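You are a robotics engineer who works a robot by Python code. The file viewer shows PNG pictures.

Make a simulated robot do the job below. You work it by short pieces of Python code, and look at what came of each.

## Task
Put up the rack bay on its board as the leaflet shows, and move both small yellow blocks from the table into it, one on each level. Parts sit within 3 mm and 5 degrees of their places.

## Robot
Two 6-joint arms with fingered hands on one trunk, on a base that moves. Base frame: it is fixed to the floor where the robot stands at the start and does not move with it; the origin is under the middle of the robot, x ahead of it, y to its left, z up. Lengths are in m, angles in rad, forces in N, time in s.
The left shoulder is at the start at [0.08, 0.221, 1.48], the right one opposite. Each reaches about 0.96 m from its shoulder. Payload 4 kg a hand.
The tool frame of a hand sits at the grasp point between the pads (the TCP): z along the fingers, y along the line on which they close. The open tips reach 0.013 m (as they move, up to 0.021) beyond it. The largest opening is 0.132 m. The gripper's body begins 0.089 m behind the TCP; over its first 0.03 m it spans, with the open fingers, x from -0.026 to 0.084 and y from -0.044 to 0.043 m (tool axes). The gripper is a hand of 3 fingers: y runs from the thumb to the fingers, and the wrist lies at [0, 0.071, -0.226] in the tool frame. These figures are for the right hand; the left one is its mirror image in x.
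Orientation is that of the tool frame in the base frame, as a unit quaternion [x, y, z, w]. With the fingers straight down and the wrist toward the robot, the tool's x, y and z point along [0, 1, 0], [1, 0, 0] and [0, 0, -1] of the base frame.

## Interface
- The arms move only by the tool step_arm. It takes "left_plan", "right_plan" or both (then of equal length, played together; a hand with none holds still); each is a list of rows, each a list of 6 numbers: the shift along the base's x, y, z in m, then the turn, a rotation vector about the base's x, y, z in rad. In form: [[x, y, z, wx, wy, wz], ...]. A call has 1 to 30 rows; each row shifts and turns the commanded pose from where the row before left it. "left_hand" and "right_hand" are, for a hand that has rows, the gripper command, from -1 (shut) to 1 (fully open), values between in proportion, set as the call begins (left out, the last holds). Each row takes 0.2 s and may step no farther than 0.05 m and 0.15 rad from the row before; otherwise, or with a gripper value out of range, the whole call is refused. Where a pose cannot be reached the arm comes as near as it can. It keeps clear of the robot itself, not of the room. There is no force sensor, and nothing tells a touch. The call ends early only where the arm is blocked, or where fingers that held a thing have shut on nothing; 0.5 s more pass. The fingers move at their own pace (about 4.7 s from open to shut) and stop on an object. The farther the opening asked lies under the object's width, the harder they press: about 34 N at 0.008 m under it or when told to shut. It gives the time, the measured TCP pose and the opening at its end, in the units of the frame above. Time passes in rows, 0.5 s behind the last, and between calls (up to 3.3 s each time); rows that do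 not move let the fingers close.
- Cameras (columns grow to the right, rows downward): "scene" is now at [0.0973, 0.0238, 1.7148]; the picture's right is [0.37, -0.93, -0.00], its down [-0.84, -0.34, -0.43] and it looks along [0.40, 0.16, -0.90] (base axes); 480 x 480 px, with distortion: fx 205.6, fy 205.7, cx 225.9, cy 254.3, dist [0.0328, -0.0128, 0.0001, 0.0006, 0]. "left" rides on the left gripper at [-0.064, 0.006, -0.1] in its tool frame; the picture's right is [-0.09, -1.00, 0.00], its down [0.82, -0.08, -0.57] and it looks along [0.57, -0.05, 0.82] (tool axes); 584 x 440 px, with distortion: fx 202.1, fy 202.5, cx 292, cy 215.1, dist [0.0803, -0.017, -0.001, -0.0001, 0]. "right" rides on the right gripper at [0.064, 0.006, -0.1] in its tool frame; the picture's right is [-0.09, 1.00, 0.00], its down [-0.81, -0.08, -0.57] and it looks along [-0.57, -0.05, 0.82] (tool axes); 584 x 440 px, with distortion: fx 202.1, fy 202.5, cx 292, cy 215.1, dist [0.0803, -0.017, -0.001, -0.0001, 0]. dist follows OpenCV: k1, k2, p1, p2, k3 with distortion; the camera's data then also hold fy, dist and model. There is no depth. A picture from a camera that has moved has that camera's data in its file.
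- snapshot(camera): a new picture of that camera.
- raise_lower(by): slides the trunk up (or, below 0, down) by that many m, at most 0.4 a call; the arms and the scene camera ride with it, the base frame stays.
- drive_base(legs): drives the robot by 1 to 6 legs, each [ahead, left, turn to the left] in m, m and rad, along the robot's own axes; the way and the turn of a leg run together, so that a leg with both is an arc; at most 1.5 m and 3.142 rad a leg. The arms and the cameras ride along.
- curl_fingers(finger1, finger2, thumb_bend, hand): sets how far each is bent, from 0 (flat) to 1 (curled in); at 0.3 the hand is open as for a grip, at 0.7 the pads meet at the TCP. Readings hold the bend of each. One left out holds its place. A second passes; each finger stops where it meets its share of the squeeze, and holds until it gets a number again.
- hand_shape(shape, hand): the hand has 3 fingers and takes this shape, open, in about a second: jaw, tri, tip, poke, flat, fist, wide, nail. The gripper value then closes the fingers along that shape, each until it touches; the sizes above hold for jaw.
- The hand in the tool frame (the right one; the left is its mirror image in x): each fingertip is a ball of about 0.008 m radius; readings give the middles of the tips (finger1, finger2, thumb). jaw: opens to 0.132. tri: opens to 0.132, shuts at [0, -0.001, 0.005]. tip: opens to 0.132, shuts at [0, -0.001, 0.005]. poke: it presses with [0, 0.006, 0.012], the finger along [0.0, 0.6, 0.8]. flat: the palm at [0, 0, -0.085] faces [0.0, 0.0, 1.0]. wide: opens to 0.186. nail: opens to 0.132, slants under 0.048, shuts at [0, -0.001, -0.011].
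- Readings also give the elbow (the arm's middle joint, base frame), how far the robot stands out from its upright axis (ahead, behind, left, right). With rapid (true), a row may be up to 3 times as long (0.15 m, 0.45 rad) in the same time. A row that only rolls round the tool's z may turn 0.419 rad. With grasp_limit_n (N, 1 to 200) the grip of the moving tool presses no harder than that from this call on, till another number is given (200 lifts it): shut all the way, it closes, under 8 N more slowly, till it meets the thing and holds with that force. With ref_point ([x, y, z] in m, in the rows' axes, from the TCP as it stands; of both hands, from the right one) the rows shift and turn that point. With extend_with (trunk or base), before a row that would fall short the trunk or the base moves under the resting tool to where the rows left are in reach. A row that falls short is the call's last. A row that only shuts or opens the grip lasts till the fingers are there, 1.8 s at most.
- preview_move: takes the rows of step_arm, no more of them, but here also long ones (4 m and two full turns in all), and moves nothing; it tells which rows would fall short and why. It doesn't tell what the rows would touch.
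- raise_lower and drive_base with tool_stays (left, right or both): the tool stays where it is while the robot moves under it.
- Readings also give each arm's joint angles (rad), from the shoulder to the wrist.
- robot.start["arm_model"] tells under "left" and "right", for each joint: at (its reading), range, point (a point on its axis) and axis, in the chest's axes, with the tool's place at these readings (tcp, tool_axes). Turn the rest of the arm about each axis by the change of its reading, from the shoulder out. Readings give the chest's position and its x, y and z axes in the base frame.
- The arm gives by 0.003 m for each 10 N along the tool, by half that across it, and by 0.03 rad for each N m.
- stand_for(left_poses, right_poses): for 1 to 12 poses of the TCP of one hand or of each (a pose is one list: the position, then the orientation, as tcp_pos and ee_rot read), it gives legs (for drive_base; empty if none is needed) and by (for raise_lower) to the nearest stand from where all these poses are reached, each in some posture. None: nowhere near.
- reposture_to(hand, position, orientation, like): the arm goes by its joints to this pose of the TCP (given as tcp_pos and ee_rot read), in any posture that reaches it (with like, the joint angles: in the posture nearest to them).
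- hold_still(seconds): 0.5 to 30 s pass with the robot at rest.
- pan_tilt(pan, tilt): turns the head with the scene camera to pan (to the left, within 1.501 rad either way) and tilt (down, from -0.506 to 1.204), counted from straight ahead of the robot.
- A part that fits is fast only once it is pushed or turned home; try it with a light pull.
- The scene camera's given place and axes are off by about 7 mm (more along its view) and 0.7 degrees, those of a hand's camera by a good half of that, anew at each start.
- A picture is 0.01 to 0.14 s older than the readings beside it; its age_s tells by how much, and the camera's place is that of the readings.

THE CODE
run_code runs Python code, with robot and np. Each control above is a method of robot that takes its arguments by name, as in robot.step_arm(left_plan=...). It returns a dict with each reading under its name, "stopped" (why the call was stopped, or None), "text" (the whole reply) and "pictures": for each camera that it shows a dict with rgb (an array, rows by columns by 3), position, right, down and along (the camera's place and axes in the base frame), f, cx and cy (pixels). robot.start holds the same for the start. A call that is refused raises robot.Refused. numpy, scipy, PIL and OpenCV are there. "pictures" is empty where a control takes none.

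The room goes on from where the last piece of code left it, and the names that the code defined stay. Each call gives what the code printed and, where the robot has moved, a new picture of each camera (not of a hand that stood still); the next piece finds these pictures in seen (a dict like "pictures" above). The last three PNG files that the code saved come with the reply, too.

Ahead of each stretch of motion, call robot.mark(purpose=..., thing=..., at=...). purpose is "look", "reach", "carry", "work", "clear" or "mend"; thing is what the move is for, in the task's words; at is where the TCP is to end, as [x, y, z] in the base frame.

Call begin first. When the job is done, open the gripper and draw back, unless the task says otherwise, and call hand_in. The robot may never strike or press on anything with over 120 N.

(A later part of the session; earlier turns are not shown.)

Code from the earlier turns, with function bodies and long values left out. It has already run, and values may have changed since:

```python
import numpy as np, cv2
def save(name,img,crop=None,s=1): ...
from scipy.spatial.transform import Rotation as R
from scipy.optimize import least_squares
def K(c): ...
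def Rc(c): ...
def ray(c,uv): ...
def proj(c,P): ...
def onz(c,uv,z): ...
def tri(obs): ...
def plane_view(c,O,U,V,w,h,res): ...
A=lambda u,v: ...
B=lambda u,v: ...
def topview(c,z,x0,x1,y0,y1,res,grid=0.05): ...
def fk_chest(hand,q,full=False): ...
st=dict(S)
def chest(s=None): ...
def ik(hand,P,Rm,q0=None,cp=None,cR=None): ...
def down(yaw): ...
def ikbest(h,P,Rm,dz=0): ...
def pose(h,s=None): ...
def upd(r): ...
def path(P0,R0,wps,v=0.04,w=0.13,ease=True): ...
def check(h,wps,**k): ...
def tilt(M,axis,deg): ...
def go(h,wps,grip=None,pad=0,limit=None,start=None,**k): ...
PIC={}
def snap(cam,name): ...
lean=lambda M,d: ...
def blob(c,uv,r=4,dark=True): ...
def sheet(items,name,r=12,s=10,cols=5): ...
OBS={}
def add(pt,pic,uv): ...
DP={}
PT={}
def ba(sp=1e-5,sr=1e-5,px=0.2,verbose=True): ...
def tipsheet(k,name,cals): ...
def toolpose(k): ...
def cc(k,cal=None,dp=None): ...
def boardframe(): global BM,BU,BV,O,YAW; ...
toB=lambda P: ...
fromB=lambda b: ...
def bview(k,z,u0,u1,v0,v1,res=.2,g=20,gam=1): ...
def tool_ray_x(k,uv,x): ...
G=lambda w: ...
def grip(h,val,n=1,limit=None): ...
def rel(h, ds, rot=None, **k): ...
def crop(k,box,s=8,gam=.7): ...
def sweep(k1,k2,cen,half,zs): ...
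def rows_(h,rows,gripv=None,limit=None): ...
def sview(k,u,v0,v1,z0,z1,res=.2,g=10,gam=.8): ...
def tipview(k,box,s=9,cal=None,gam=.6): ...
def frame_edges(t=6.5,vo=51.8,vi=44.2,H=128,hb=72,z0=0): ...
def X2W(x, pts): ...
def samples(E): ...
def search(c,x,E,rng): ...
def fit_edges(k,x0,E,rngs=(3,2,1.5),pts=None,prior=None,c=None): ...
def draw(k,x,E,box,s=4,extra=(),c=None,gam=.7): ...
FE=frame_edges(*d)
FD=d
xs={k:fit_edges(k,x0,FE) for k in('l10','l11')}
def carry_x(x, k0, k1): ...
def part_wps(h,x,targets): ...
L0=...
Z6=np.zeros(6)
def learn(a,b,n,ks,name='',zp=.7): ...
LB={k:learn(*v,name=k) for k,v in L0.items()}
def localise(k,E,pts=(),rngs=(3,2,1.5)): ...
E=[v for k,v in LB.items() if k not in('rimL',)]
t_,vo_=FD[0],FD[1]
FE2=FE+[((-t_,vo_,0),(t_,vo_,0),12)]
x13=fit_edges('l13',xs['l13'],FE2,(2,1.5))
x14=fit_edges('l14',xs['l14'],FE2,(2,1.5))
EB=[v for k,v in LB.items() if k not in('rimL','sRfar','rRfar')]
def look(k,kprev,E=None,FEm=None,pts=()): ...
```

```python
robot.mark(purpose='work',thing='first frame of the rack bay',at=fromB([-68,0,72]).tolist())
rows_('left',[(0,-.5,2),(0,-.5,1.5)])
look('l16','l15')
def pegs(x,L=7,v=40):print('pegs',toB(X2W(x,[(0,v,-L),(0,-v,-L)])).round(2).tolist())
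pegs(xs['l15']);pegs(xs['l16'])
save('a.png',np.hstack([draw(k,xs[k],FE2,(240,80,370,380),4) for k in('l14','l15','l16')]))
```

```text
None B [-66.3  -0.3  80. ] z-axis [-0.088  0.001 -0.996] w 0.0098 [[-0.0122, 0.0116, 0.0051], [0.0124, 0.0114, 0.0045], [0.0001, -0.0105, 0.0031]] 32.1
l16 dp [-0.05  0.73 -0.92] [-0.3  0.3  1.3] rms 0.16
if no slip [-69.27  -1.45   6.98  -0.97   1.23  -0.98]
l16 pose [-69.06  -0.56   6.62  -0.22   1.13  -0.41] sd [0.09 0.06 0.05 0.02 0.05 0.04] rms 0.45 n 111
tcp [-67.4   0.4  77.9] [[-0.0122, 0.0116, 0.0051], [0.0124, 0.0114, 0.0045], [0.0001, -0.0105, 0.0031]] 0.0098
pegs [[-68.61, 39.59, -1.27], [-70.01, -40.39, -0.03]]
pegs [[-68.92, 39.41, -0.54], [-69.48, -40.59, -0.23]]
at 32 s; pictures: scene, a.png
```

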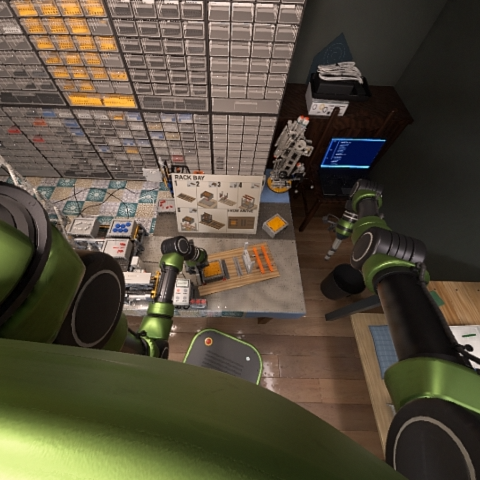

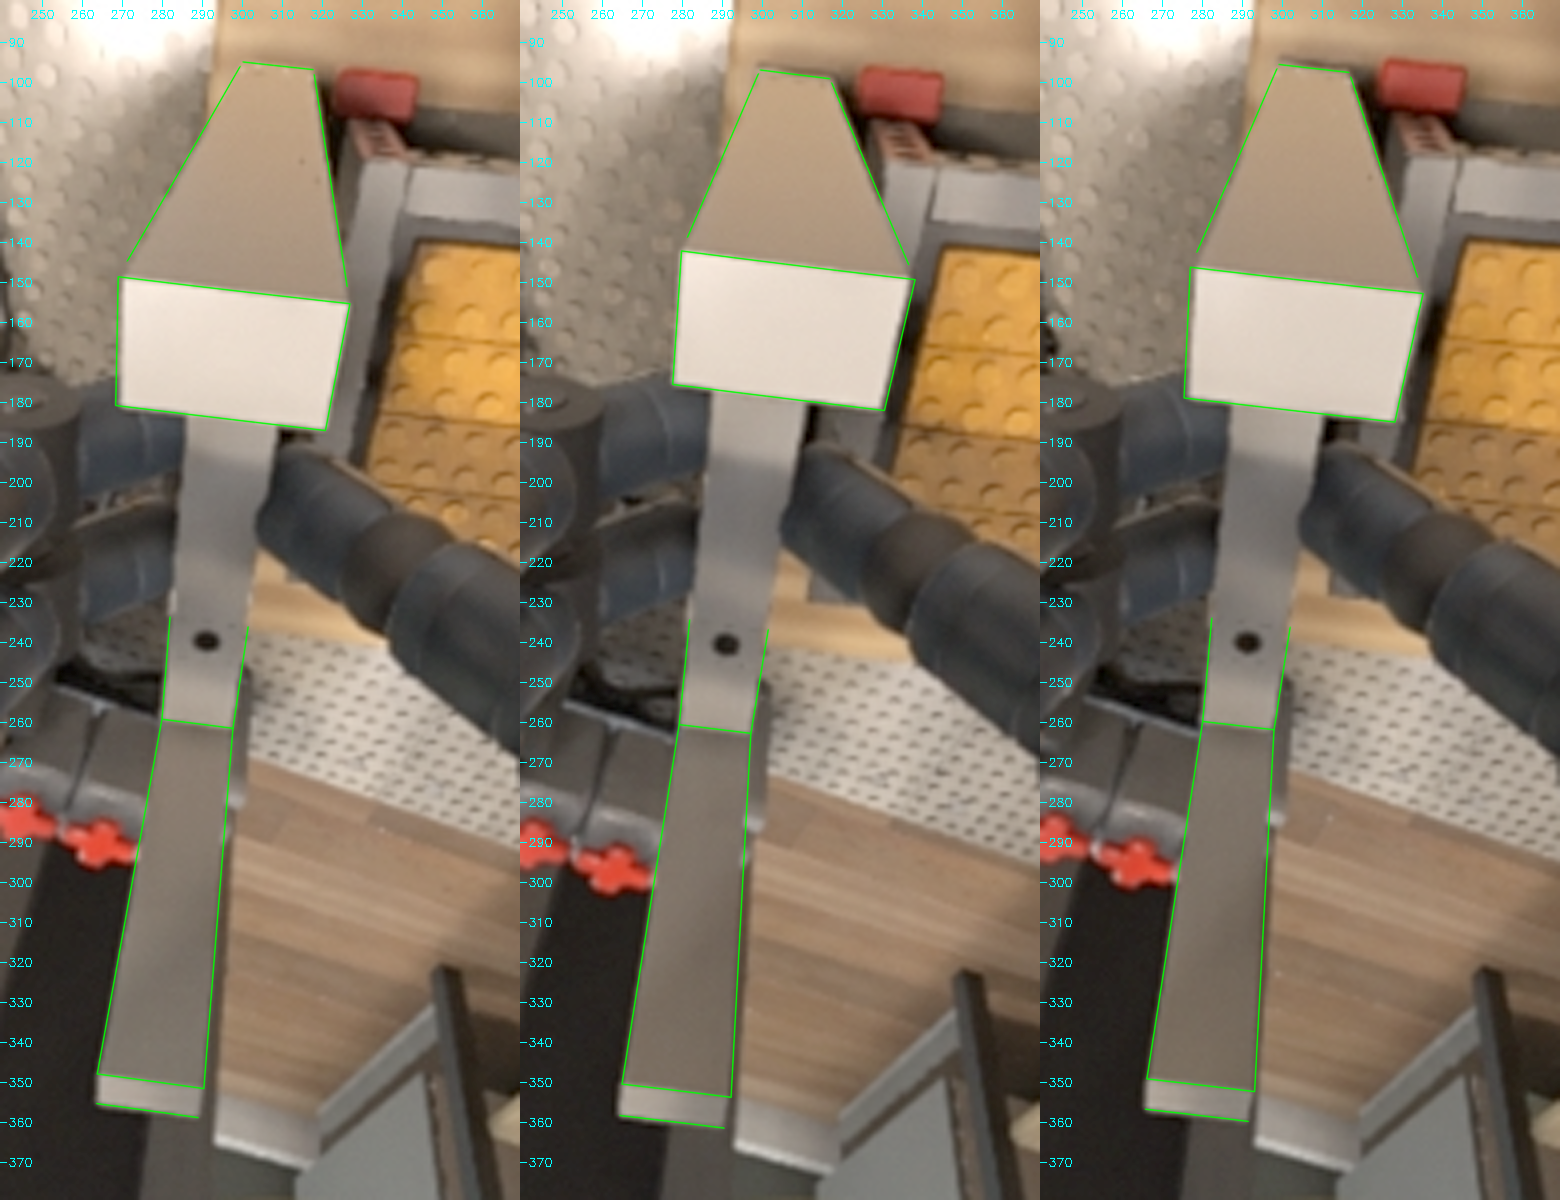

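```python
SE=[((-75.9,52,0),(-60.2,52,0),3),((-75.9,52,0),(-75.9,30,0),3),((-60.2,30,0),(-60.2,52,0),3)]
save('a.png',np.vstack([np.hstack([draw(k,Z6,SE+EB,(285,82,350,122),11) for k in('l15','l16')]),np.hstack([crop(k,(285,82,350,122),11,.8) for k in('l15','l16')])]))
```

```text
at 32 s; pictures: a.png
```

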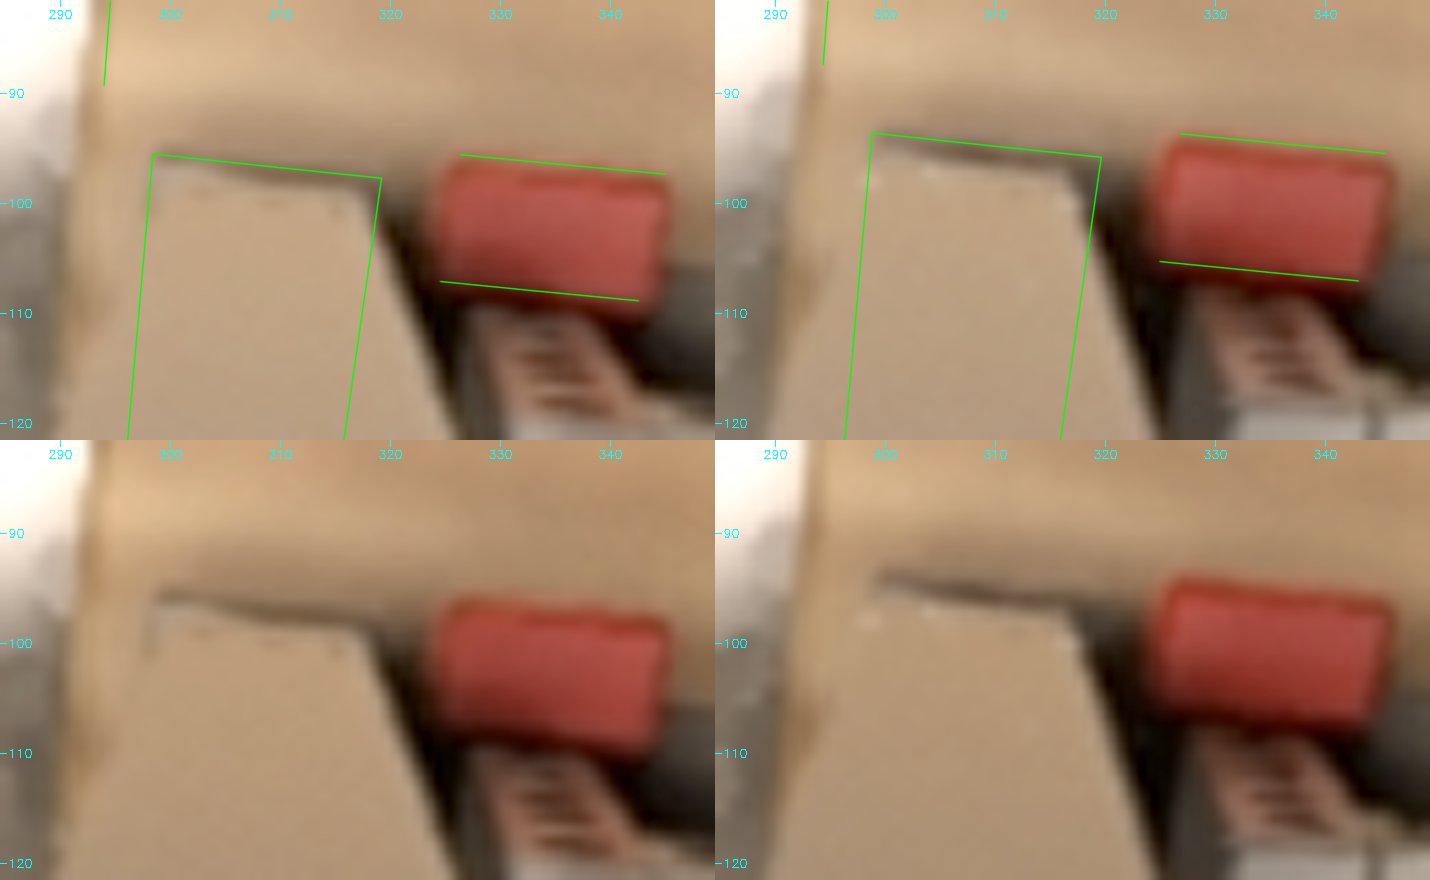

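```python
go('left',part_wps('left',xs['l16'],[(-67.8,0.,7.0,0,-.3,0),(-67.8,0.,4.5,0,-.3,0)]),v=.0012,w=.015)
look('l17','l16');pegs(xs['l17'])
save('a.png',np.hstack([draw(k,xs[k],FE2,(240,80,370,380),4) for k in('l16','l17')]))
```

```text
left at [0.3829 0.2582 0.8446] err mm [-2.3  0.6 -0.8] rot deg [-0.02  0.18  0.17] w 0.0105 t 33.4
l17 dp [-0.08  0.06 -1.19] [-0.5  0.3  0.1] rms 0.14
if no slip [-68.5   -1.28   4.35  -0.19  -0.28   0.12]
l17 pose [-68.21   0.02   4.29   1.    -0.38  -0.06] sd [0.09 0.07 0.06 0.02 0.05 0.04] rms 0.36 n 113
tcp [-68.6  -0.3  75.7] [[-0.0117, 0.0104, 0.0039], [0.0124, 0.0114, 0.0045], [0.0001, -0.0105, 0.0031]] 0.0105
pegs [[-68.12, 40.13, -2.02], [-68.2, -39.86, -3.41]]
at 33 s; pictures: scene, a.png
```

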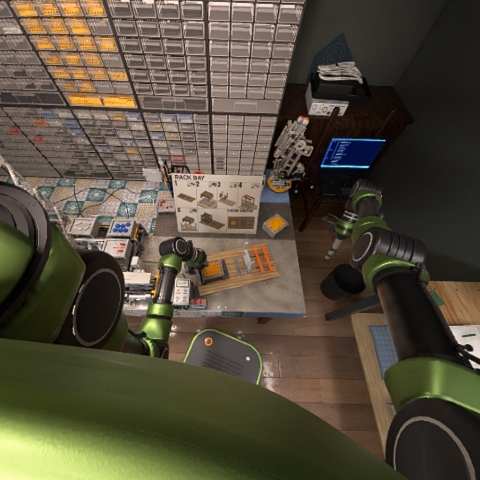

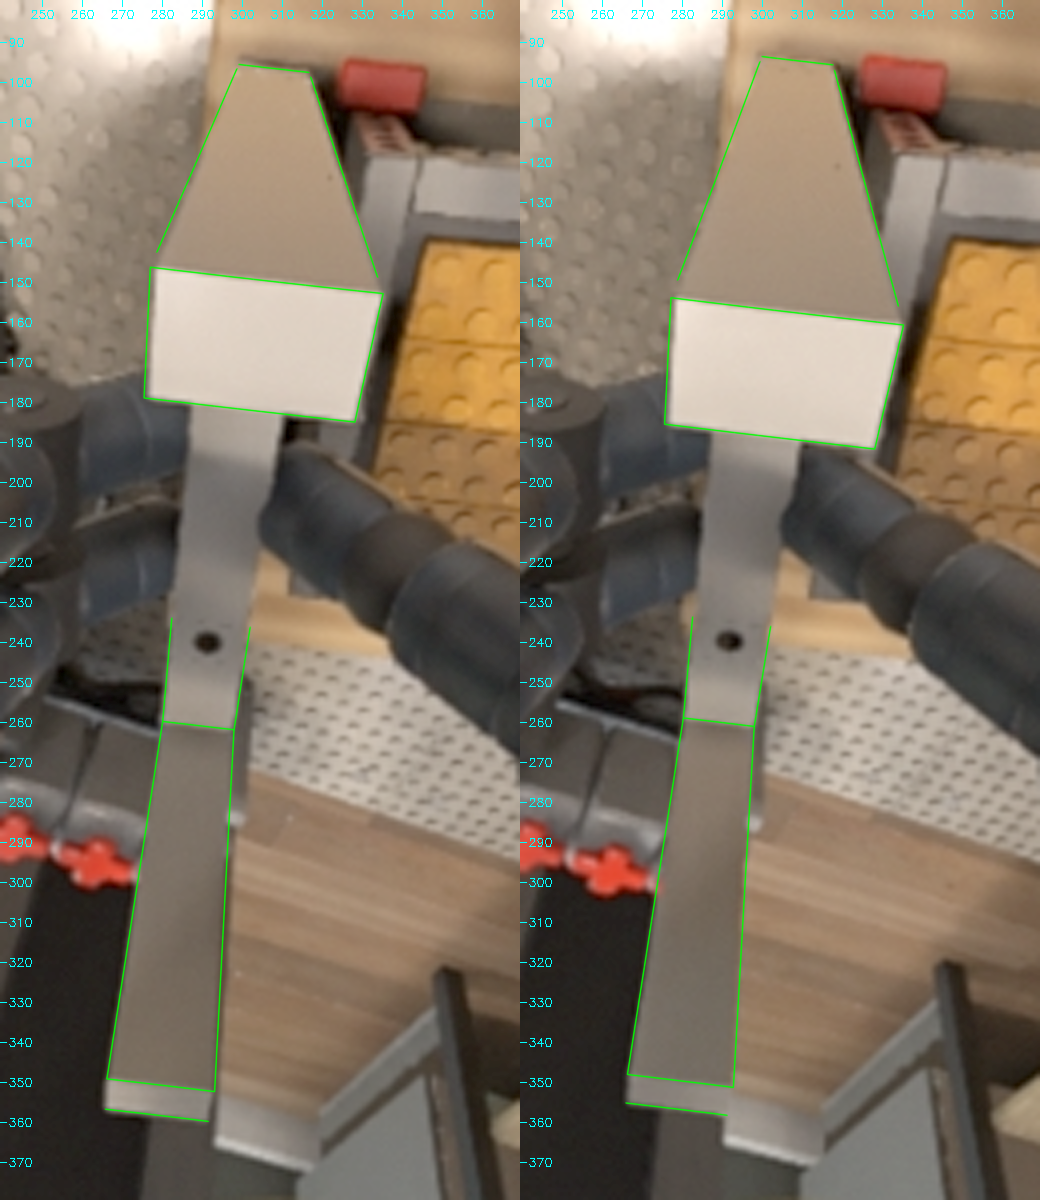

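```python
rows_('left',[(0.3,.7,-1),(0,.5,-2),(0,0,-2),(0,0,-2),(0,0,-2),(0,0,-1.5)])
look('l18','l17');pegs(xs['l18'])
save('a.png',np.hstack([draw(k,xs[k],FE2,(240,80,370,380),4) for k in('l17','l18')]))
```

```text
None B [-66.7   0.6  71.4] z-axis [-0.064  0.004 -0.998] w 0.0111 [[-0.0117, 0.0104, 0.0039], [0.0117, 0.0109, 0.0038], [0.0001, -0.0105, 0.0031]] 34.8
l18 dp [-0.63  0.13 -0.67] [-0.7  0.4  0.8] rms 0.19
if no slip [-67.43   1.24  -1.1    1.1   -0.41  -0.09]
l18 pose [-68.09  -0.18  -0.     0.01   0.24   0.12] sd [0.12 0.06 0.06 0.02 0.06 0.05] rms 0.32 n 111
tcp [-67.9   0.8  70.3] [[-0.0117, 0.0104, 0.0039], [0.0117, 0.0109, 0.0038], [0.0001, -0.0105, 0.0031]] 0.0111
pegs [[-68.21, 39.82, -6.99], [-68.04, -40.18, -7.01]]
at 35 s; pictures: scene, left, a.png
```

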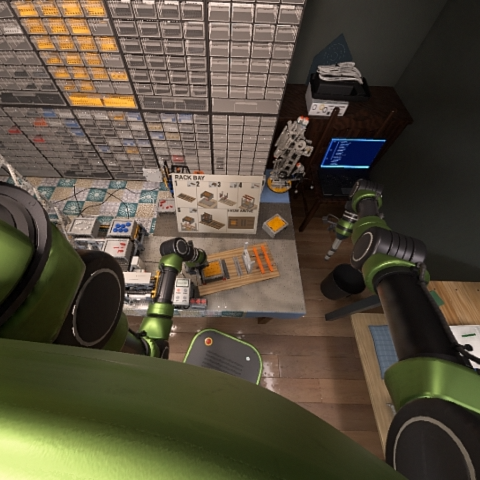

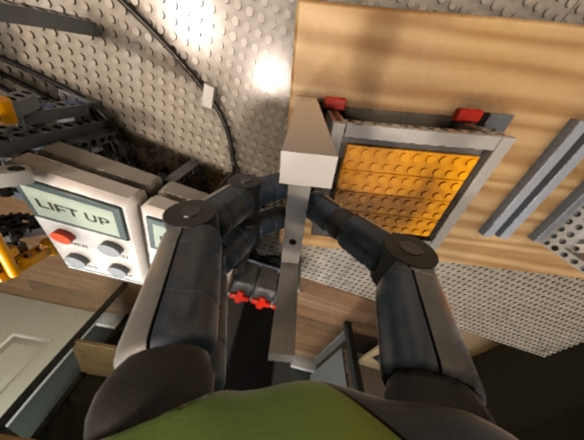

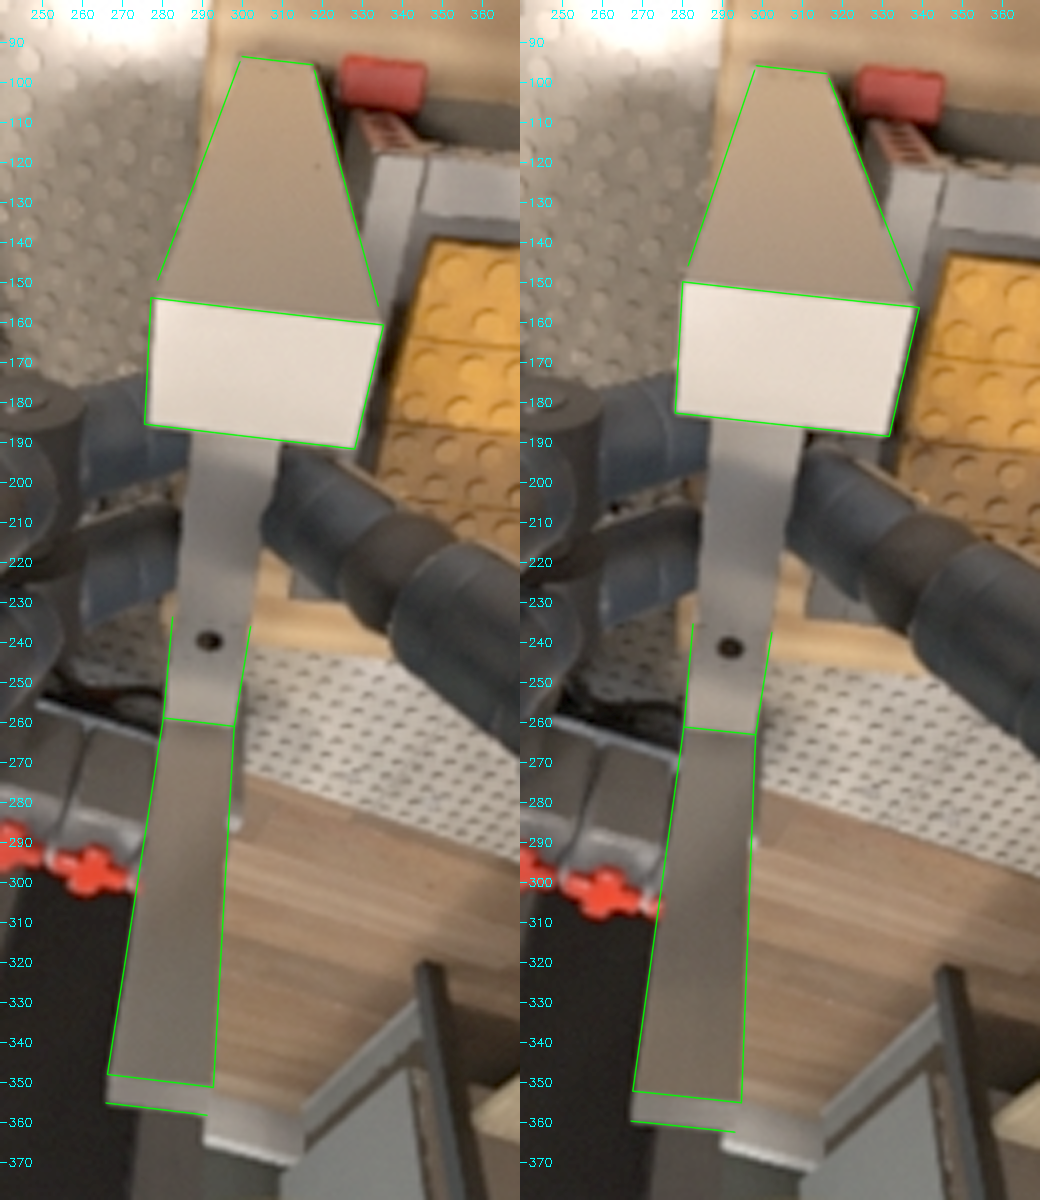

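```python
rows_('left',[(0,0,3),(0,0,3),(0,0,1.8)])
look('l19','l18');pegs(xs['l19'])
```

```text
None B [-66.6   0.   72. ] z-axis [-0.065 -0.    -0.998] w 0.0112 [[-0.0117, 0.0104, 0.0039], [0.0117, 0.0109, 0.0038], [0.0001, -0.0105, 0.0031]] 35.5
l19 dp [-0.89  0.92 -0.59] [-0.3  0.   0.3] rms 0.17
if no slip [-68.38  -0.52   1.02  -0.17   0.32   0.17]
l19 pose [-68.17  -0.17   0.08   0.02   0.25   0.21] sd [0.12 0.07 0.06 0.03 0.07 0.06] rms 0.31 n 110
tcp [-68.1   0.7  71.3] [[-0.0117, 0.0104, 0.0039], [0.0117, 0.0109, 0.0038], [0.0001, -0.0105, 0.0031]] 0.0112
pegs [[-68.34, 39.83, -6.9], [-68.05, -40.17, -6.93]]
at 35 s; pictures: scene
```

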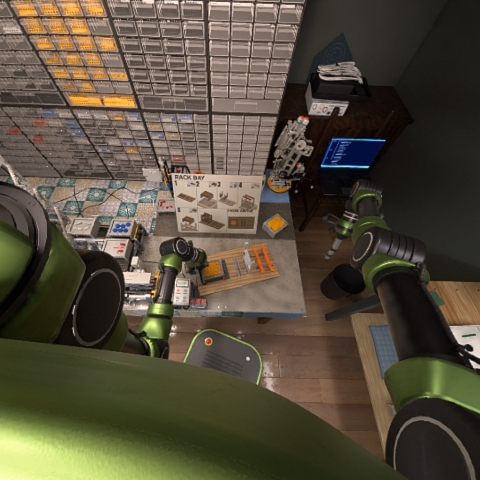

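```python
rows_('left',[(0,0,1.3)])
look('l20','l19');pegs(xs['l20'])
```

```text
None B [-67.2  -0.5  72.7] z-axis [-0.065 -0.    -0.998] w 0.0112 [[-0.0117, 0.0104, 0.0039], [0.0117, 0.0109, 0.0038], [0.0001, -0.0105, 0.0031]] 35.9
l20 dp [-0.54  0.4  -0.77] [-0.  -0.3 -0. ] rms 0.16
if no slip [-67.98  -0.21   0.37   0.06   0.2    0.23]
l20 pose [-67.92  -0.2    0.18   0.06   0.21   0.29] sd [0.11 0.07 0.06 0.02 0.05 0.05] rms 0.35 n 111
tcp [-67.9   0.5  71.6] [[-0.0117, 0.0104, 0.0039], [0.0117, 0.0109, 0.0038], [0.0001, -0.0105, 0.0031]] 0.0112
pegs [[-68.15, 39.81, -6.78], [-67.75, -40.19, -6.86]]
at 36 s; pictures: scene
```

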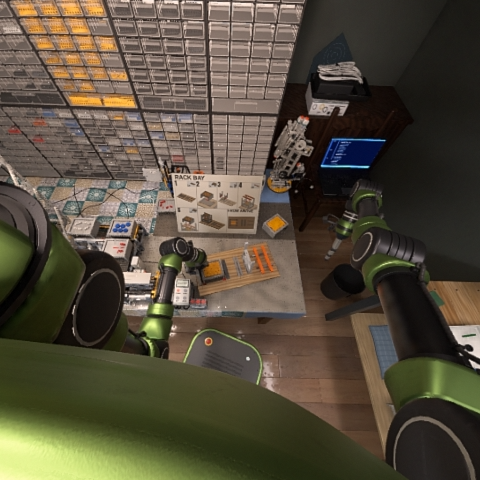

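```python
robot.mark(purpose='clear',thing='first frame of the rack bay',at=fromB([-68,0,105]).tolist())
rows_('left',[(0,0,-1.5),(0,0,-.2),(0,0,.2),(0,0,1)],G(.025))
robot.mark(purpose='reach',thing='second frame of the rack bay',at=fromB([176.2,0,72]).tolist())
def Rb(d):return R.from_rotvec(BM@np.radians(d)).as_matrix()
Y=down(YAW+180);Yt=Rb([0,3.7,0])@Y
go('left',[(fromB([-67,0,92]),Yt),(fromB([-30,0,112]),Yt),(fromB([40,0,116]),Yt)],v=.025)
snap('left','l21');save('a.png',PIC['l21']['rgb'],None,2.5)
go('left',[(fromB([140,0,112]),Yt),(fromB([176.2,0,97]),Yt)],v=.03)
snap('left','l22');save('b.png',PIC['l22']['rgb'],None,2.5)
```

```text
None B [-67.    0.7  74.4] z-axis [-0.065 -0.    -0.998] w 0.025 [[-0.0121, 0.0195, 0.0049], [0.0123, 0.019, 0.0054], [-0.0005, -0.0194, 0.003]] 36.9
left at [0.4474 0.1719 0.8831] err mm [-0.9  0.5 -0.4] rot deg [0.14 0.04 0.08] w 0.0256 t 38.8
left at [0.5294 0.0604 0.8651] err mm [ 0.7 -1.   0.6] rot deg [-0.18 -0.06  0.08] w 0.0256 t 40.5
at 40 s; pictures: scene, left, a.png, b.png
```

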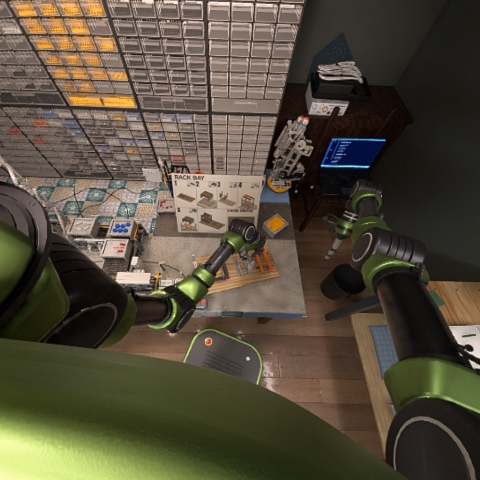

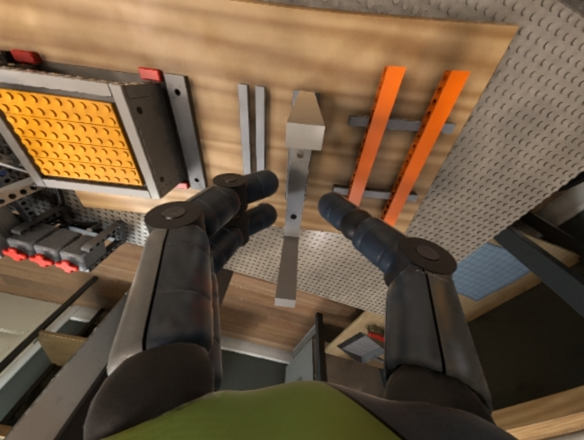

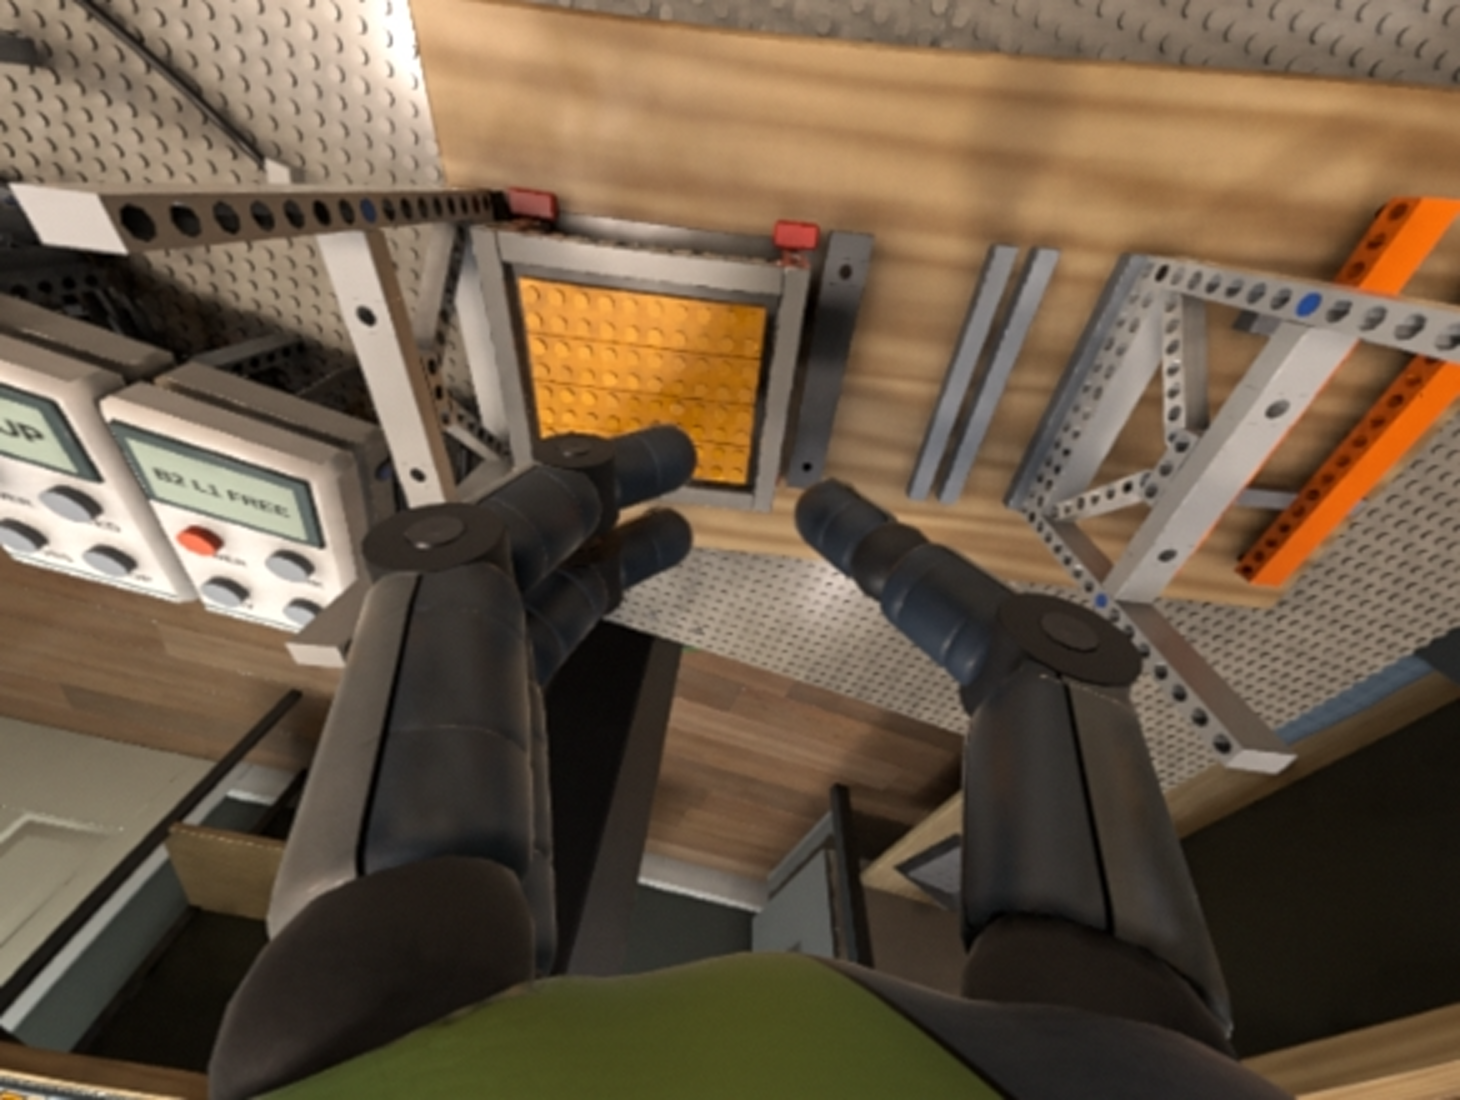

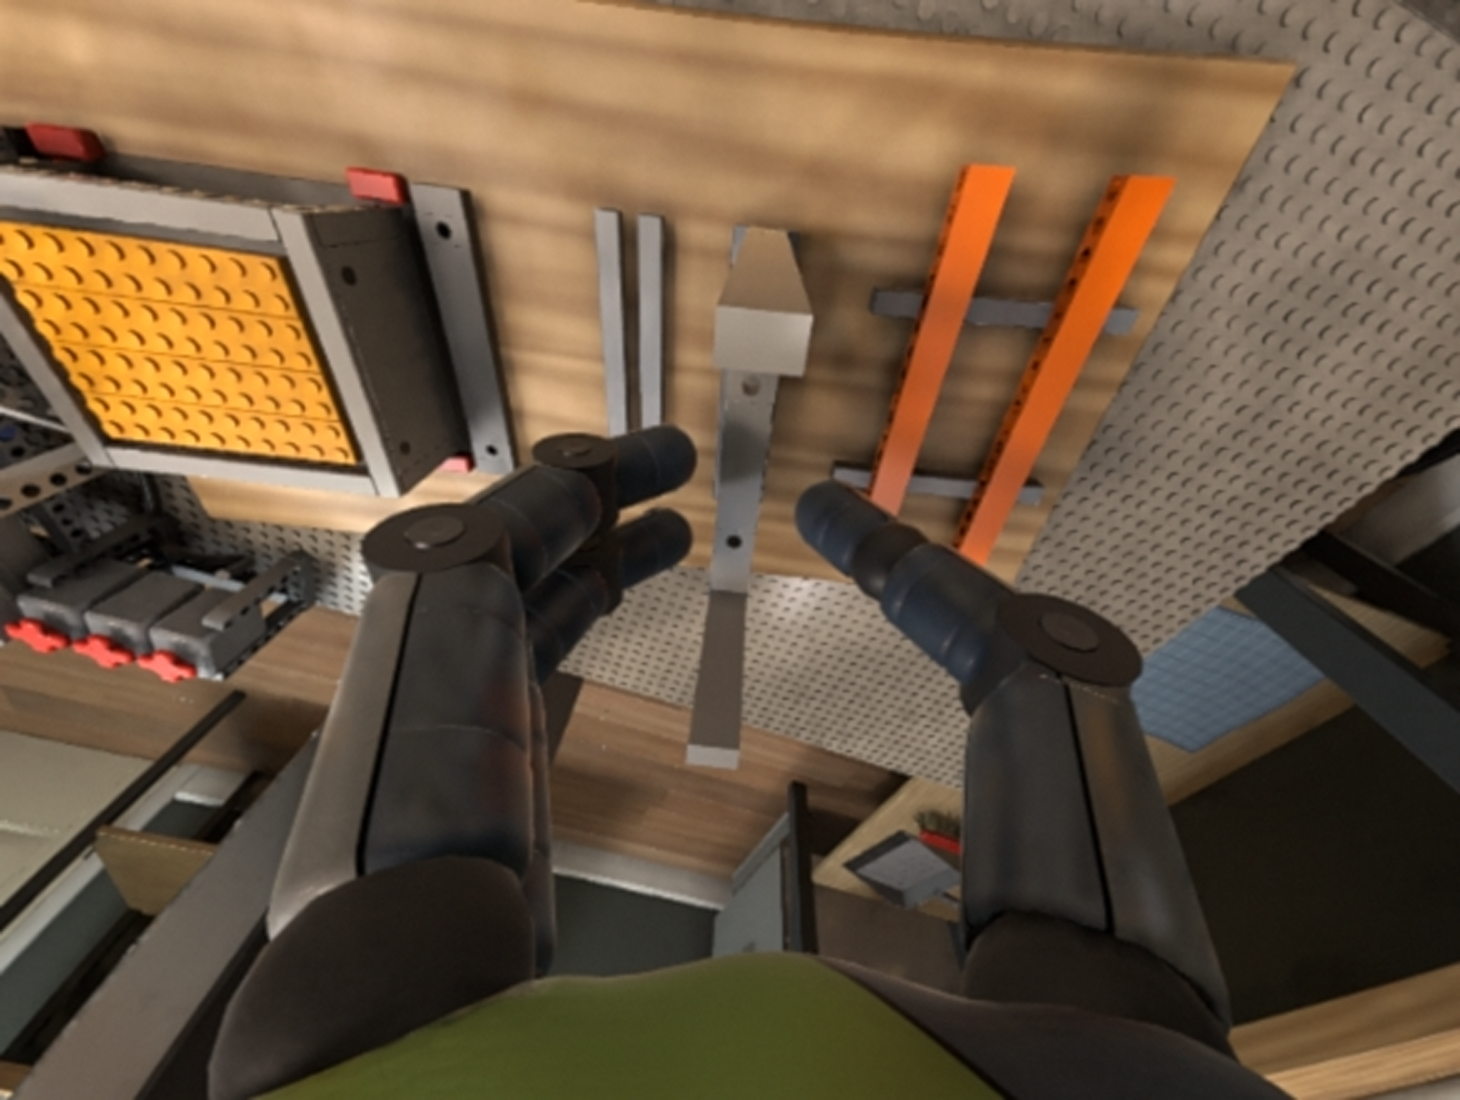

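```python
def addproj(p,k,r=5):
    q=blob(PIC[k],proj(cc(k),PT[p])[0],r);add(p,k,q);return q
it=[]
for p,k,r in[('hRf','l21',5),('hRn','l21',4),('hRf','l22',6),('hRn','l22',4),('f2n','l22',5),('f2n','l21',6),('f2f','l21',8)]:it.append((p,PIC[k],addproj(p,k,r)))
sheet(it,'b.png',r=8,cols=7)
import io,contextlib
def qba():
    with contextlib.redirect_stdout(io.StringIO()) as f: ba(.0006,.001,verbose=False);boardframe()
    L=f.getvalue().splitlines();print('\n'.join([l for l in L if 'cal' in l or 'cost' in l or l.startswith('O ')]))
qba()
xs['l22']=fit_edges('l22',np.array([176.1,0,0,0,0,0.]),FE2)
tp=toB(toolpose('l22')[0]+DP['l22'][:3]);print(tp)
print([toB(onz(cc('l21'),blob(PIC['l21'],B(*u),7),O[2]+.072)).round(2) for u in[(366,315),(416,474)]])
d=np.array([176.2,0.3,72.5])-tp
rows_('left',[(d[0]/2,d[1]/2,d[2]*.25),(d[0]/2,d[1]/2,d[2]*.35),(0,0,d[2]*.25),(0,0,d[2]*.15)])
grip('left',-1,1)
EB2=[LB[k] for k in('yFar','yNear','yRight','rimR','bFar2','sRout','rRnear')]
snap('left','l23');addproj('hRf','l23',6);localise('l23',EB2,[(PT['hRf'],OBS['hRf']['l23'])]);xs['l23']=fit_edges('l23',xs['l22'],FE2,(8,4,2,1.5))
save('a.png',draw('l23',xs['l23'],FE2,(150,60,450,380)))
```

```text
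left cal mm/mrad [-1.9 -0.5 -1.2  6.9 -2.6  6.1] sd [0.9 1.5 2.  1.5 1.3 1.2]
cost 17.37568441033607
O [0.4247 0.2037 0.7671] yaw -53.81248151785616
l22 pose [176.18   0.18   0.05   0.16   0.03  -0.04] sd [0.12 0.08 0.08 0.03 0.06 0.06] rms 0.3 n 116
[177.331   -0.351   97.9327]
[array([-68.25,  24.  ,  72.  ]), array([-68.04, -24.05,  72.  ])]
None B [175.3   0.7  72.5] z-axis [-0.061 -0.001 -0.998] w 0.0256 [[-0.0117, 0.0202, 0.0049], [0.0124, 0.0198, 0.0053], [0.0, -0.0217, 0.0047]] 41.7
None [0.5289 0.0627 0.8394] w 0.0099 [[-0.0122, 0.0118, 0.0046], [0.0116, 0.0107, 0.0052], [0.0005, -0.012, 0.002]] [0.68, 0.68, 0.67] 43.5
l23 dp [ 0.25  0.01 -0.34] [-0.  -0.2  0.1] rms 0.07
l23 pose [176.62   0.66   1.08   0.24  -1.16  -0.07] sd [0.12 0.07 0.06 0.03 0.06 0.07] rms 0.36 n 112
at 43 s; pictures: scene, left, b.png, a.png
```

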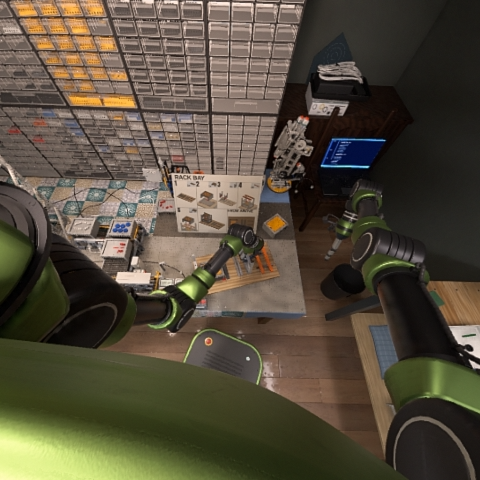

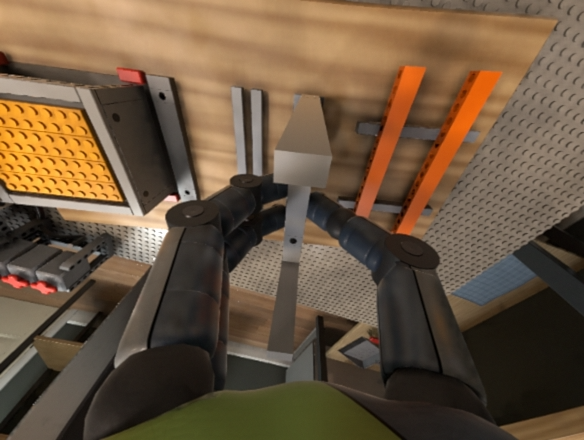

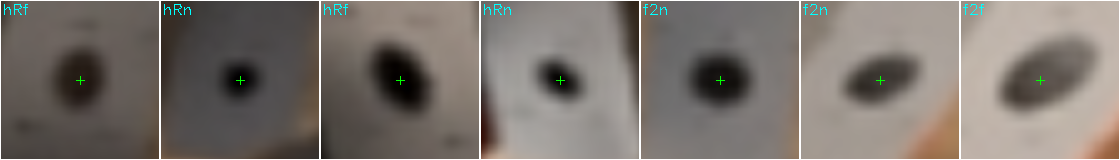

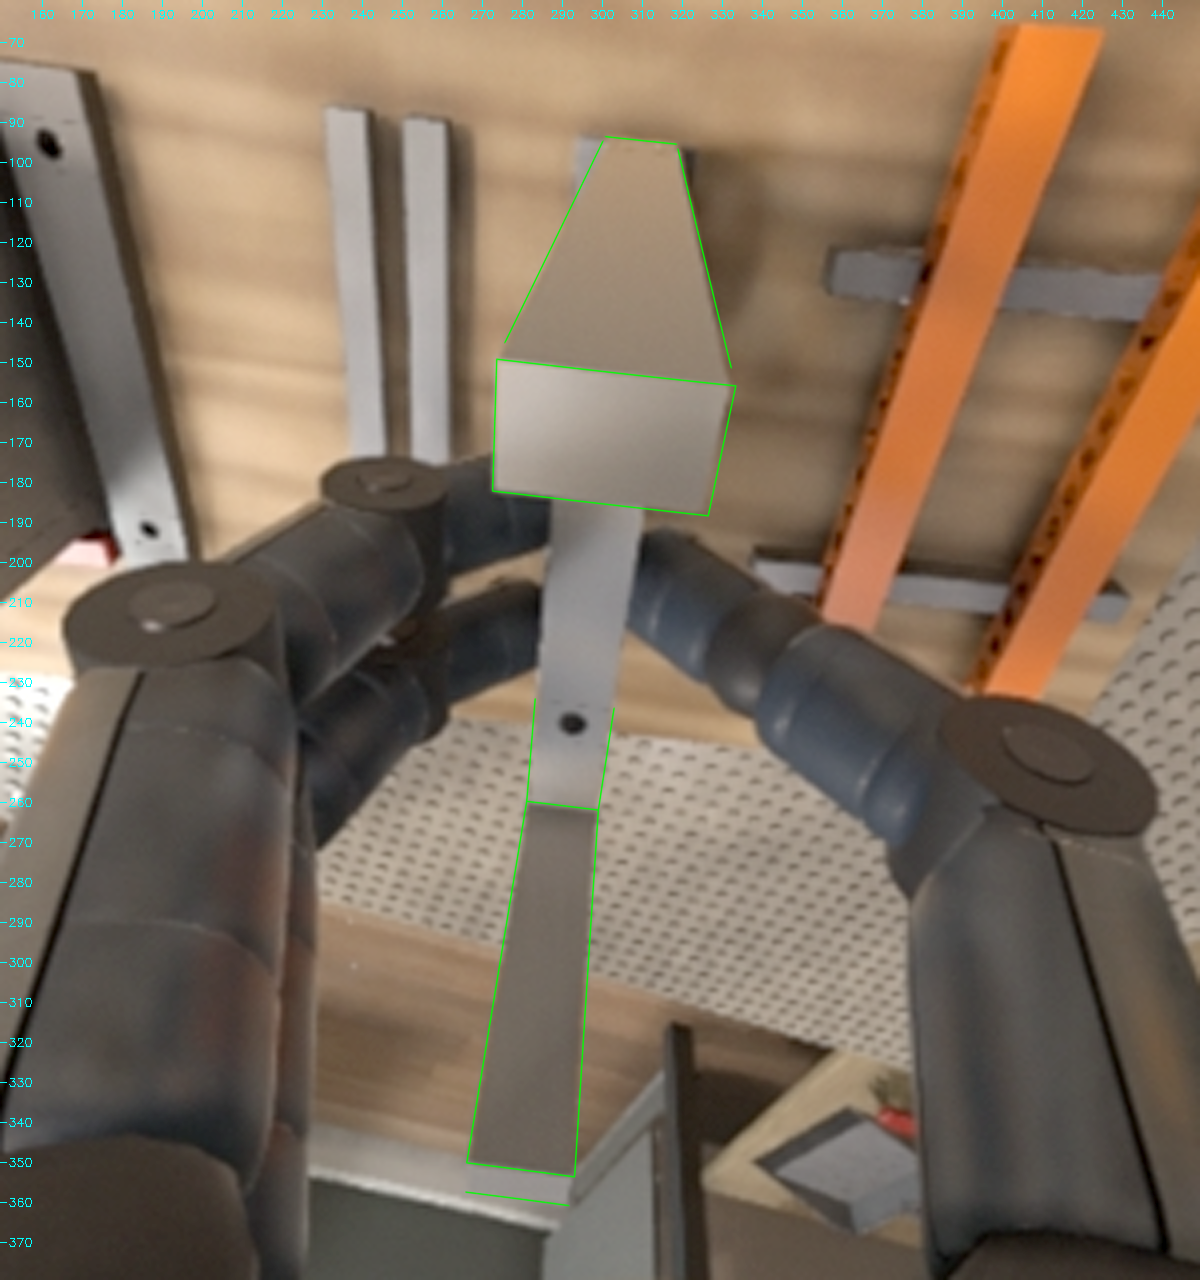

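```python
del OBS['f2f']['l21']
robot.mark(purpose='carry',thing='second frame of the rack bay',at=fromB([68,0,72]).tolist())
go('left',part_wps('left',xs['l23'],[(176.2,0.3,14),(155,0,24),(90,0,22),(68.5,0,12)]),v=.018)
snap('left','l24')
xs['l24']=fit_edges('l24',carry_x(xs['l23'],'l23','l24'),FE2,(10,5,2,1.5))
EB3=[LB[k] for k in('yFar','yLeft','bFar','bFar2','rRnear')]+[(LB['yRight'][0]+[0,32,0],LB['yRight'][1],8)]
RL={'r1far':((119.5,52,0),(126.5,52,0),4,['l21','l22','l23','l13']),'r2far':((133.5,52,0),(140.5,52,0),4,['l21','l22','l23','l13']),
'r1l':((119.3,0,0),(119.3,52,0),8,['l21','l22','l23','l14','l20']),'r1r':((126.8,0,0),(126.8,52,0),8,['l21','l22','l23','l14','l20']),'r2r':((140.8,0,0),(140.8,52,0),8,['l21','l22','l23','l14','l20'])}
for k,v in RL.items():LB[k]=learn(*v,name=k)
EB3+=[LB[k] for k in RL]
Lf=onz(cc('l21'),blob(PIC['l21'],B(366,315),7),O[2]+.072);Ln=onz(cc('l21'),blob(PIC['l21'],B(416,474),7),O[2]+.072)
hp=lambda k:[(P,blob(PIC[k],proj(cc(k),P)[0],r)) for P,r in((Lf,11),(Ln,7))]
localise('l24',EB3,hp('l24'));xs['l24']=fit_edges('l24',xs['l24'],FE2,(8,4,2,1.5));pegs(xs['l24']);print([(proj(cc('l24'),P)[0]-u).round(2) for P,u in hp('l24')])
save('a.png',draw('l24',Z6,EB3,(0,0,480,300),3,extra=[Lf,Ln]));save('b.png',draw('l24',xs['l24'],FE2,(240,80,370,380),4))
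```

```text
left at [0.4657 0.1472 0.8503] err mm [ 0.1 -1.4 -0. ] rot deg [ 0.26 -0.42 -0.08] w 0.0098 t 45.5
l24 pose [71.32  0.25 11.98  0.28 -1.7   0.3 ] sd [0.08 0.07 0.06 0.03 0.04 0.05] rms 0.37 n 111
r1far [119.5   51.67   0.01] 0.12
r2far [133.5   51.64   0.02] 0.12
r1l [119.2    0.    -1.11] 0.19
r1r [126.7    0.    -0.48] 0.1
r2r [141.05   0.    -0.6 ] 0.12
l24 dp [-0.6  0.  -0.4] [ 0.  -0.3  0.5] rms 0.12
l24 pose [70.78  0.29 11.57  0.3  -1.7   0.33] sd [0.08 0.07 0.06 0.03 0.04 0.05] rms 0.37 n 111
pegs [[70.76, 40.33, 4.78], [71.23, -39.67, 4.37]]
[array([-0.01, -0.04]), array([ 0.08, -0.03])]
at 46 s; pictures: scene, left, a.png, b.png
```

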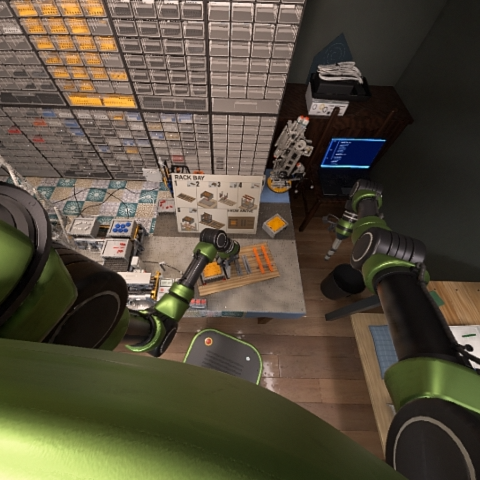

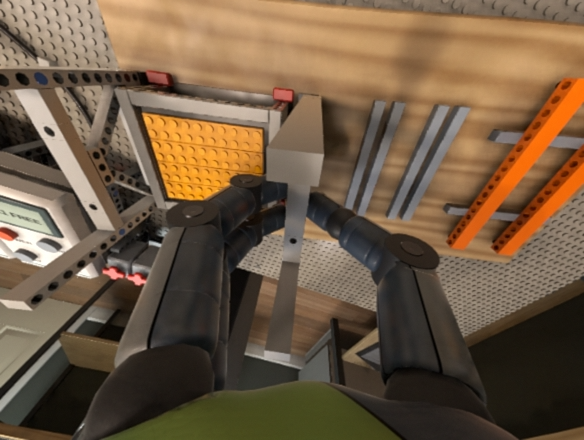

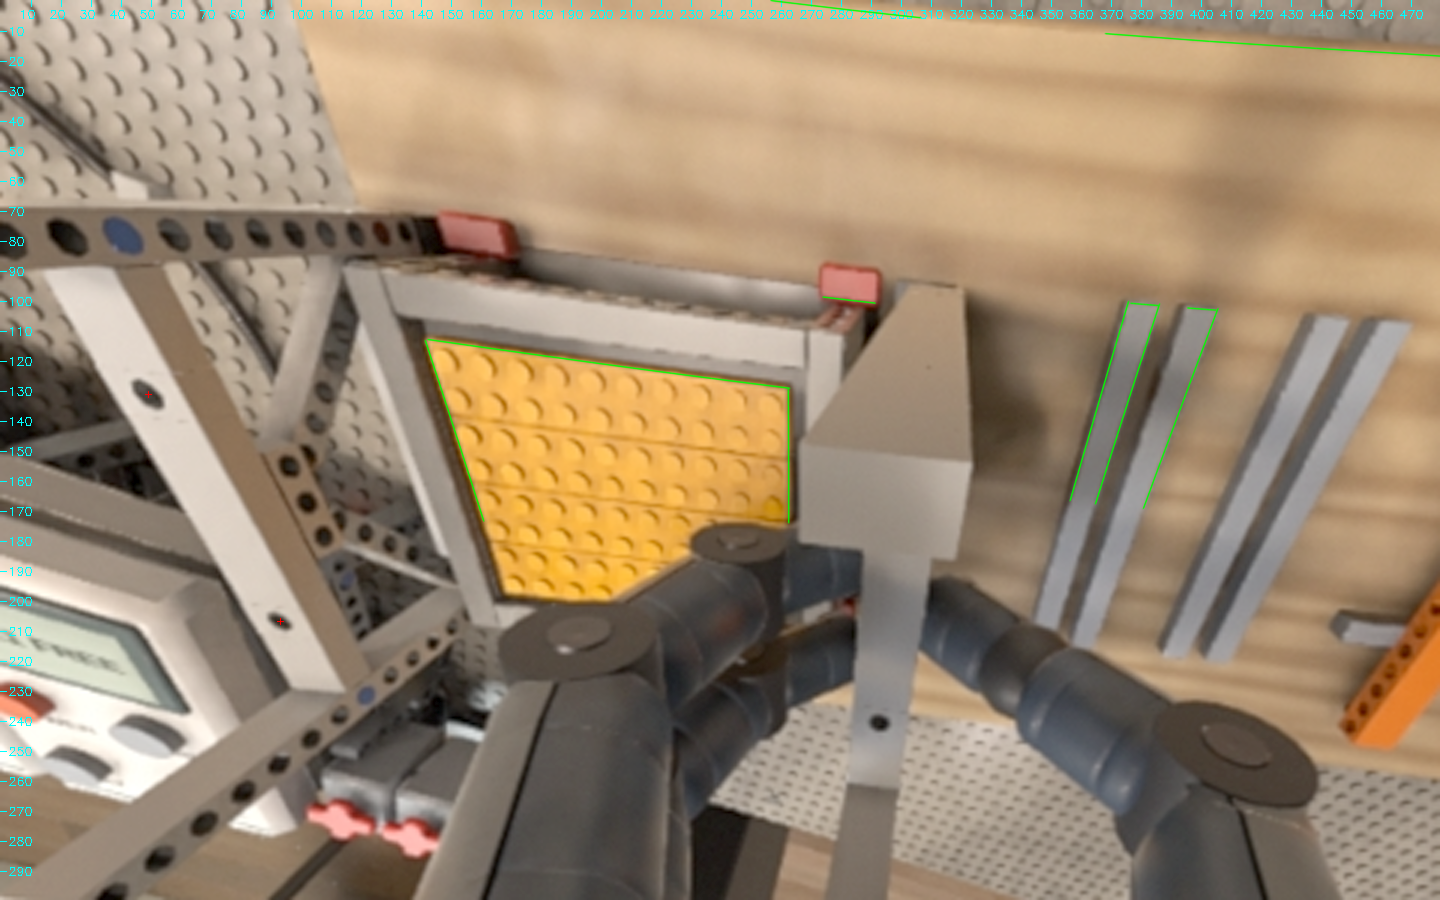

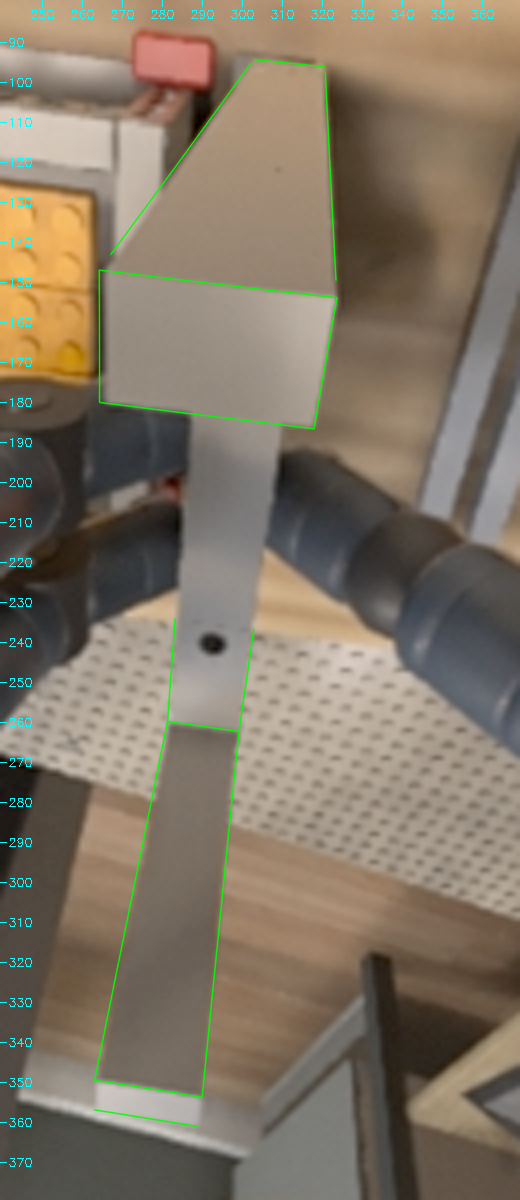

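```python
go('left',part_wps('left',xs['l24'],[(68.25,0.,9.,0,-.4,0),(68.25,0.,7.5,0,-.4,0)]),v=.002,w=.02)
def look2(k,kprev):
    snap('left',k);localise(k,EB3,hp(k));xp=carry_x(xs[kprev],kprev,k);print('if no slip',xp.round(2))
    xs[k]=fit_edges(k,xp,FE2,(8,4,2,1.5));print('tcp',toB(toolpose(k)[0]+DP[k][:3]).round(1),st['left_gripper_width']);pegs(xs[k])
look2('l25','l24')
```

```text
left at [0.4649 0.1479 0.8446] err mm [-0.3 -0.1 -1.6] rot deg [-0.55  0.2   0.01] w 0.0098 t 46.5
l25 dp [-0.25  0.4   0.36] [ 0.2  0.5 -0.8] rms 0.13
if no slip [68.94 -0.48  7.62 -0.53 -0.68 -0.14]
l25 pose [69.02 -0.37  7.7  -0.5  -0.73 -0.1 ] sd [0.09 0.07 0.06 0.03 0.05 0.06] rms 0.31 n 109
tcp [68.2  0.3 78.3] 0.0098
pegs [[69.18, 39.57, 0.35], [69.03, -40.43, 1.04]]
at 47 s; pictures: scene, left
```

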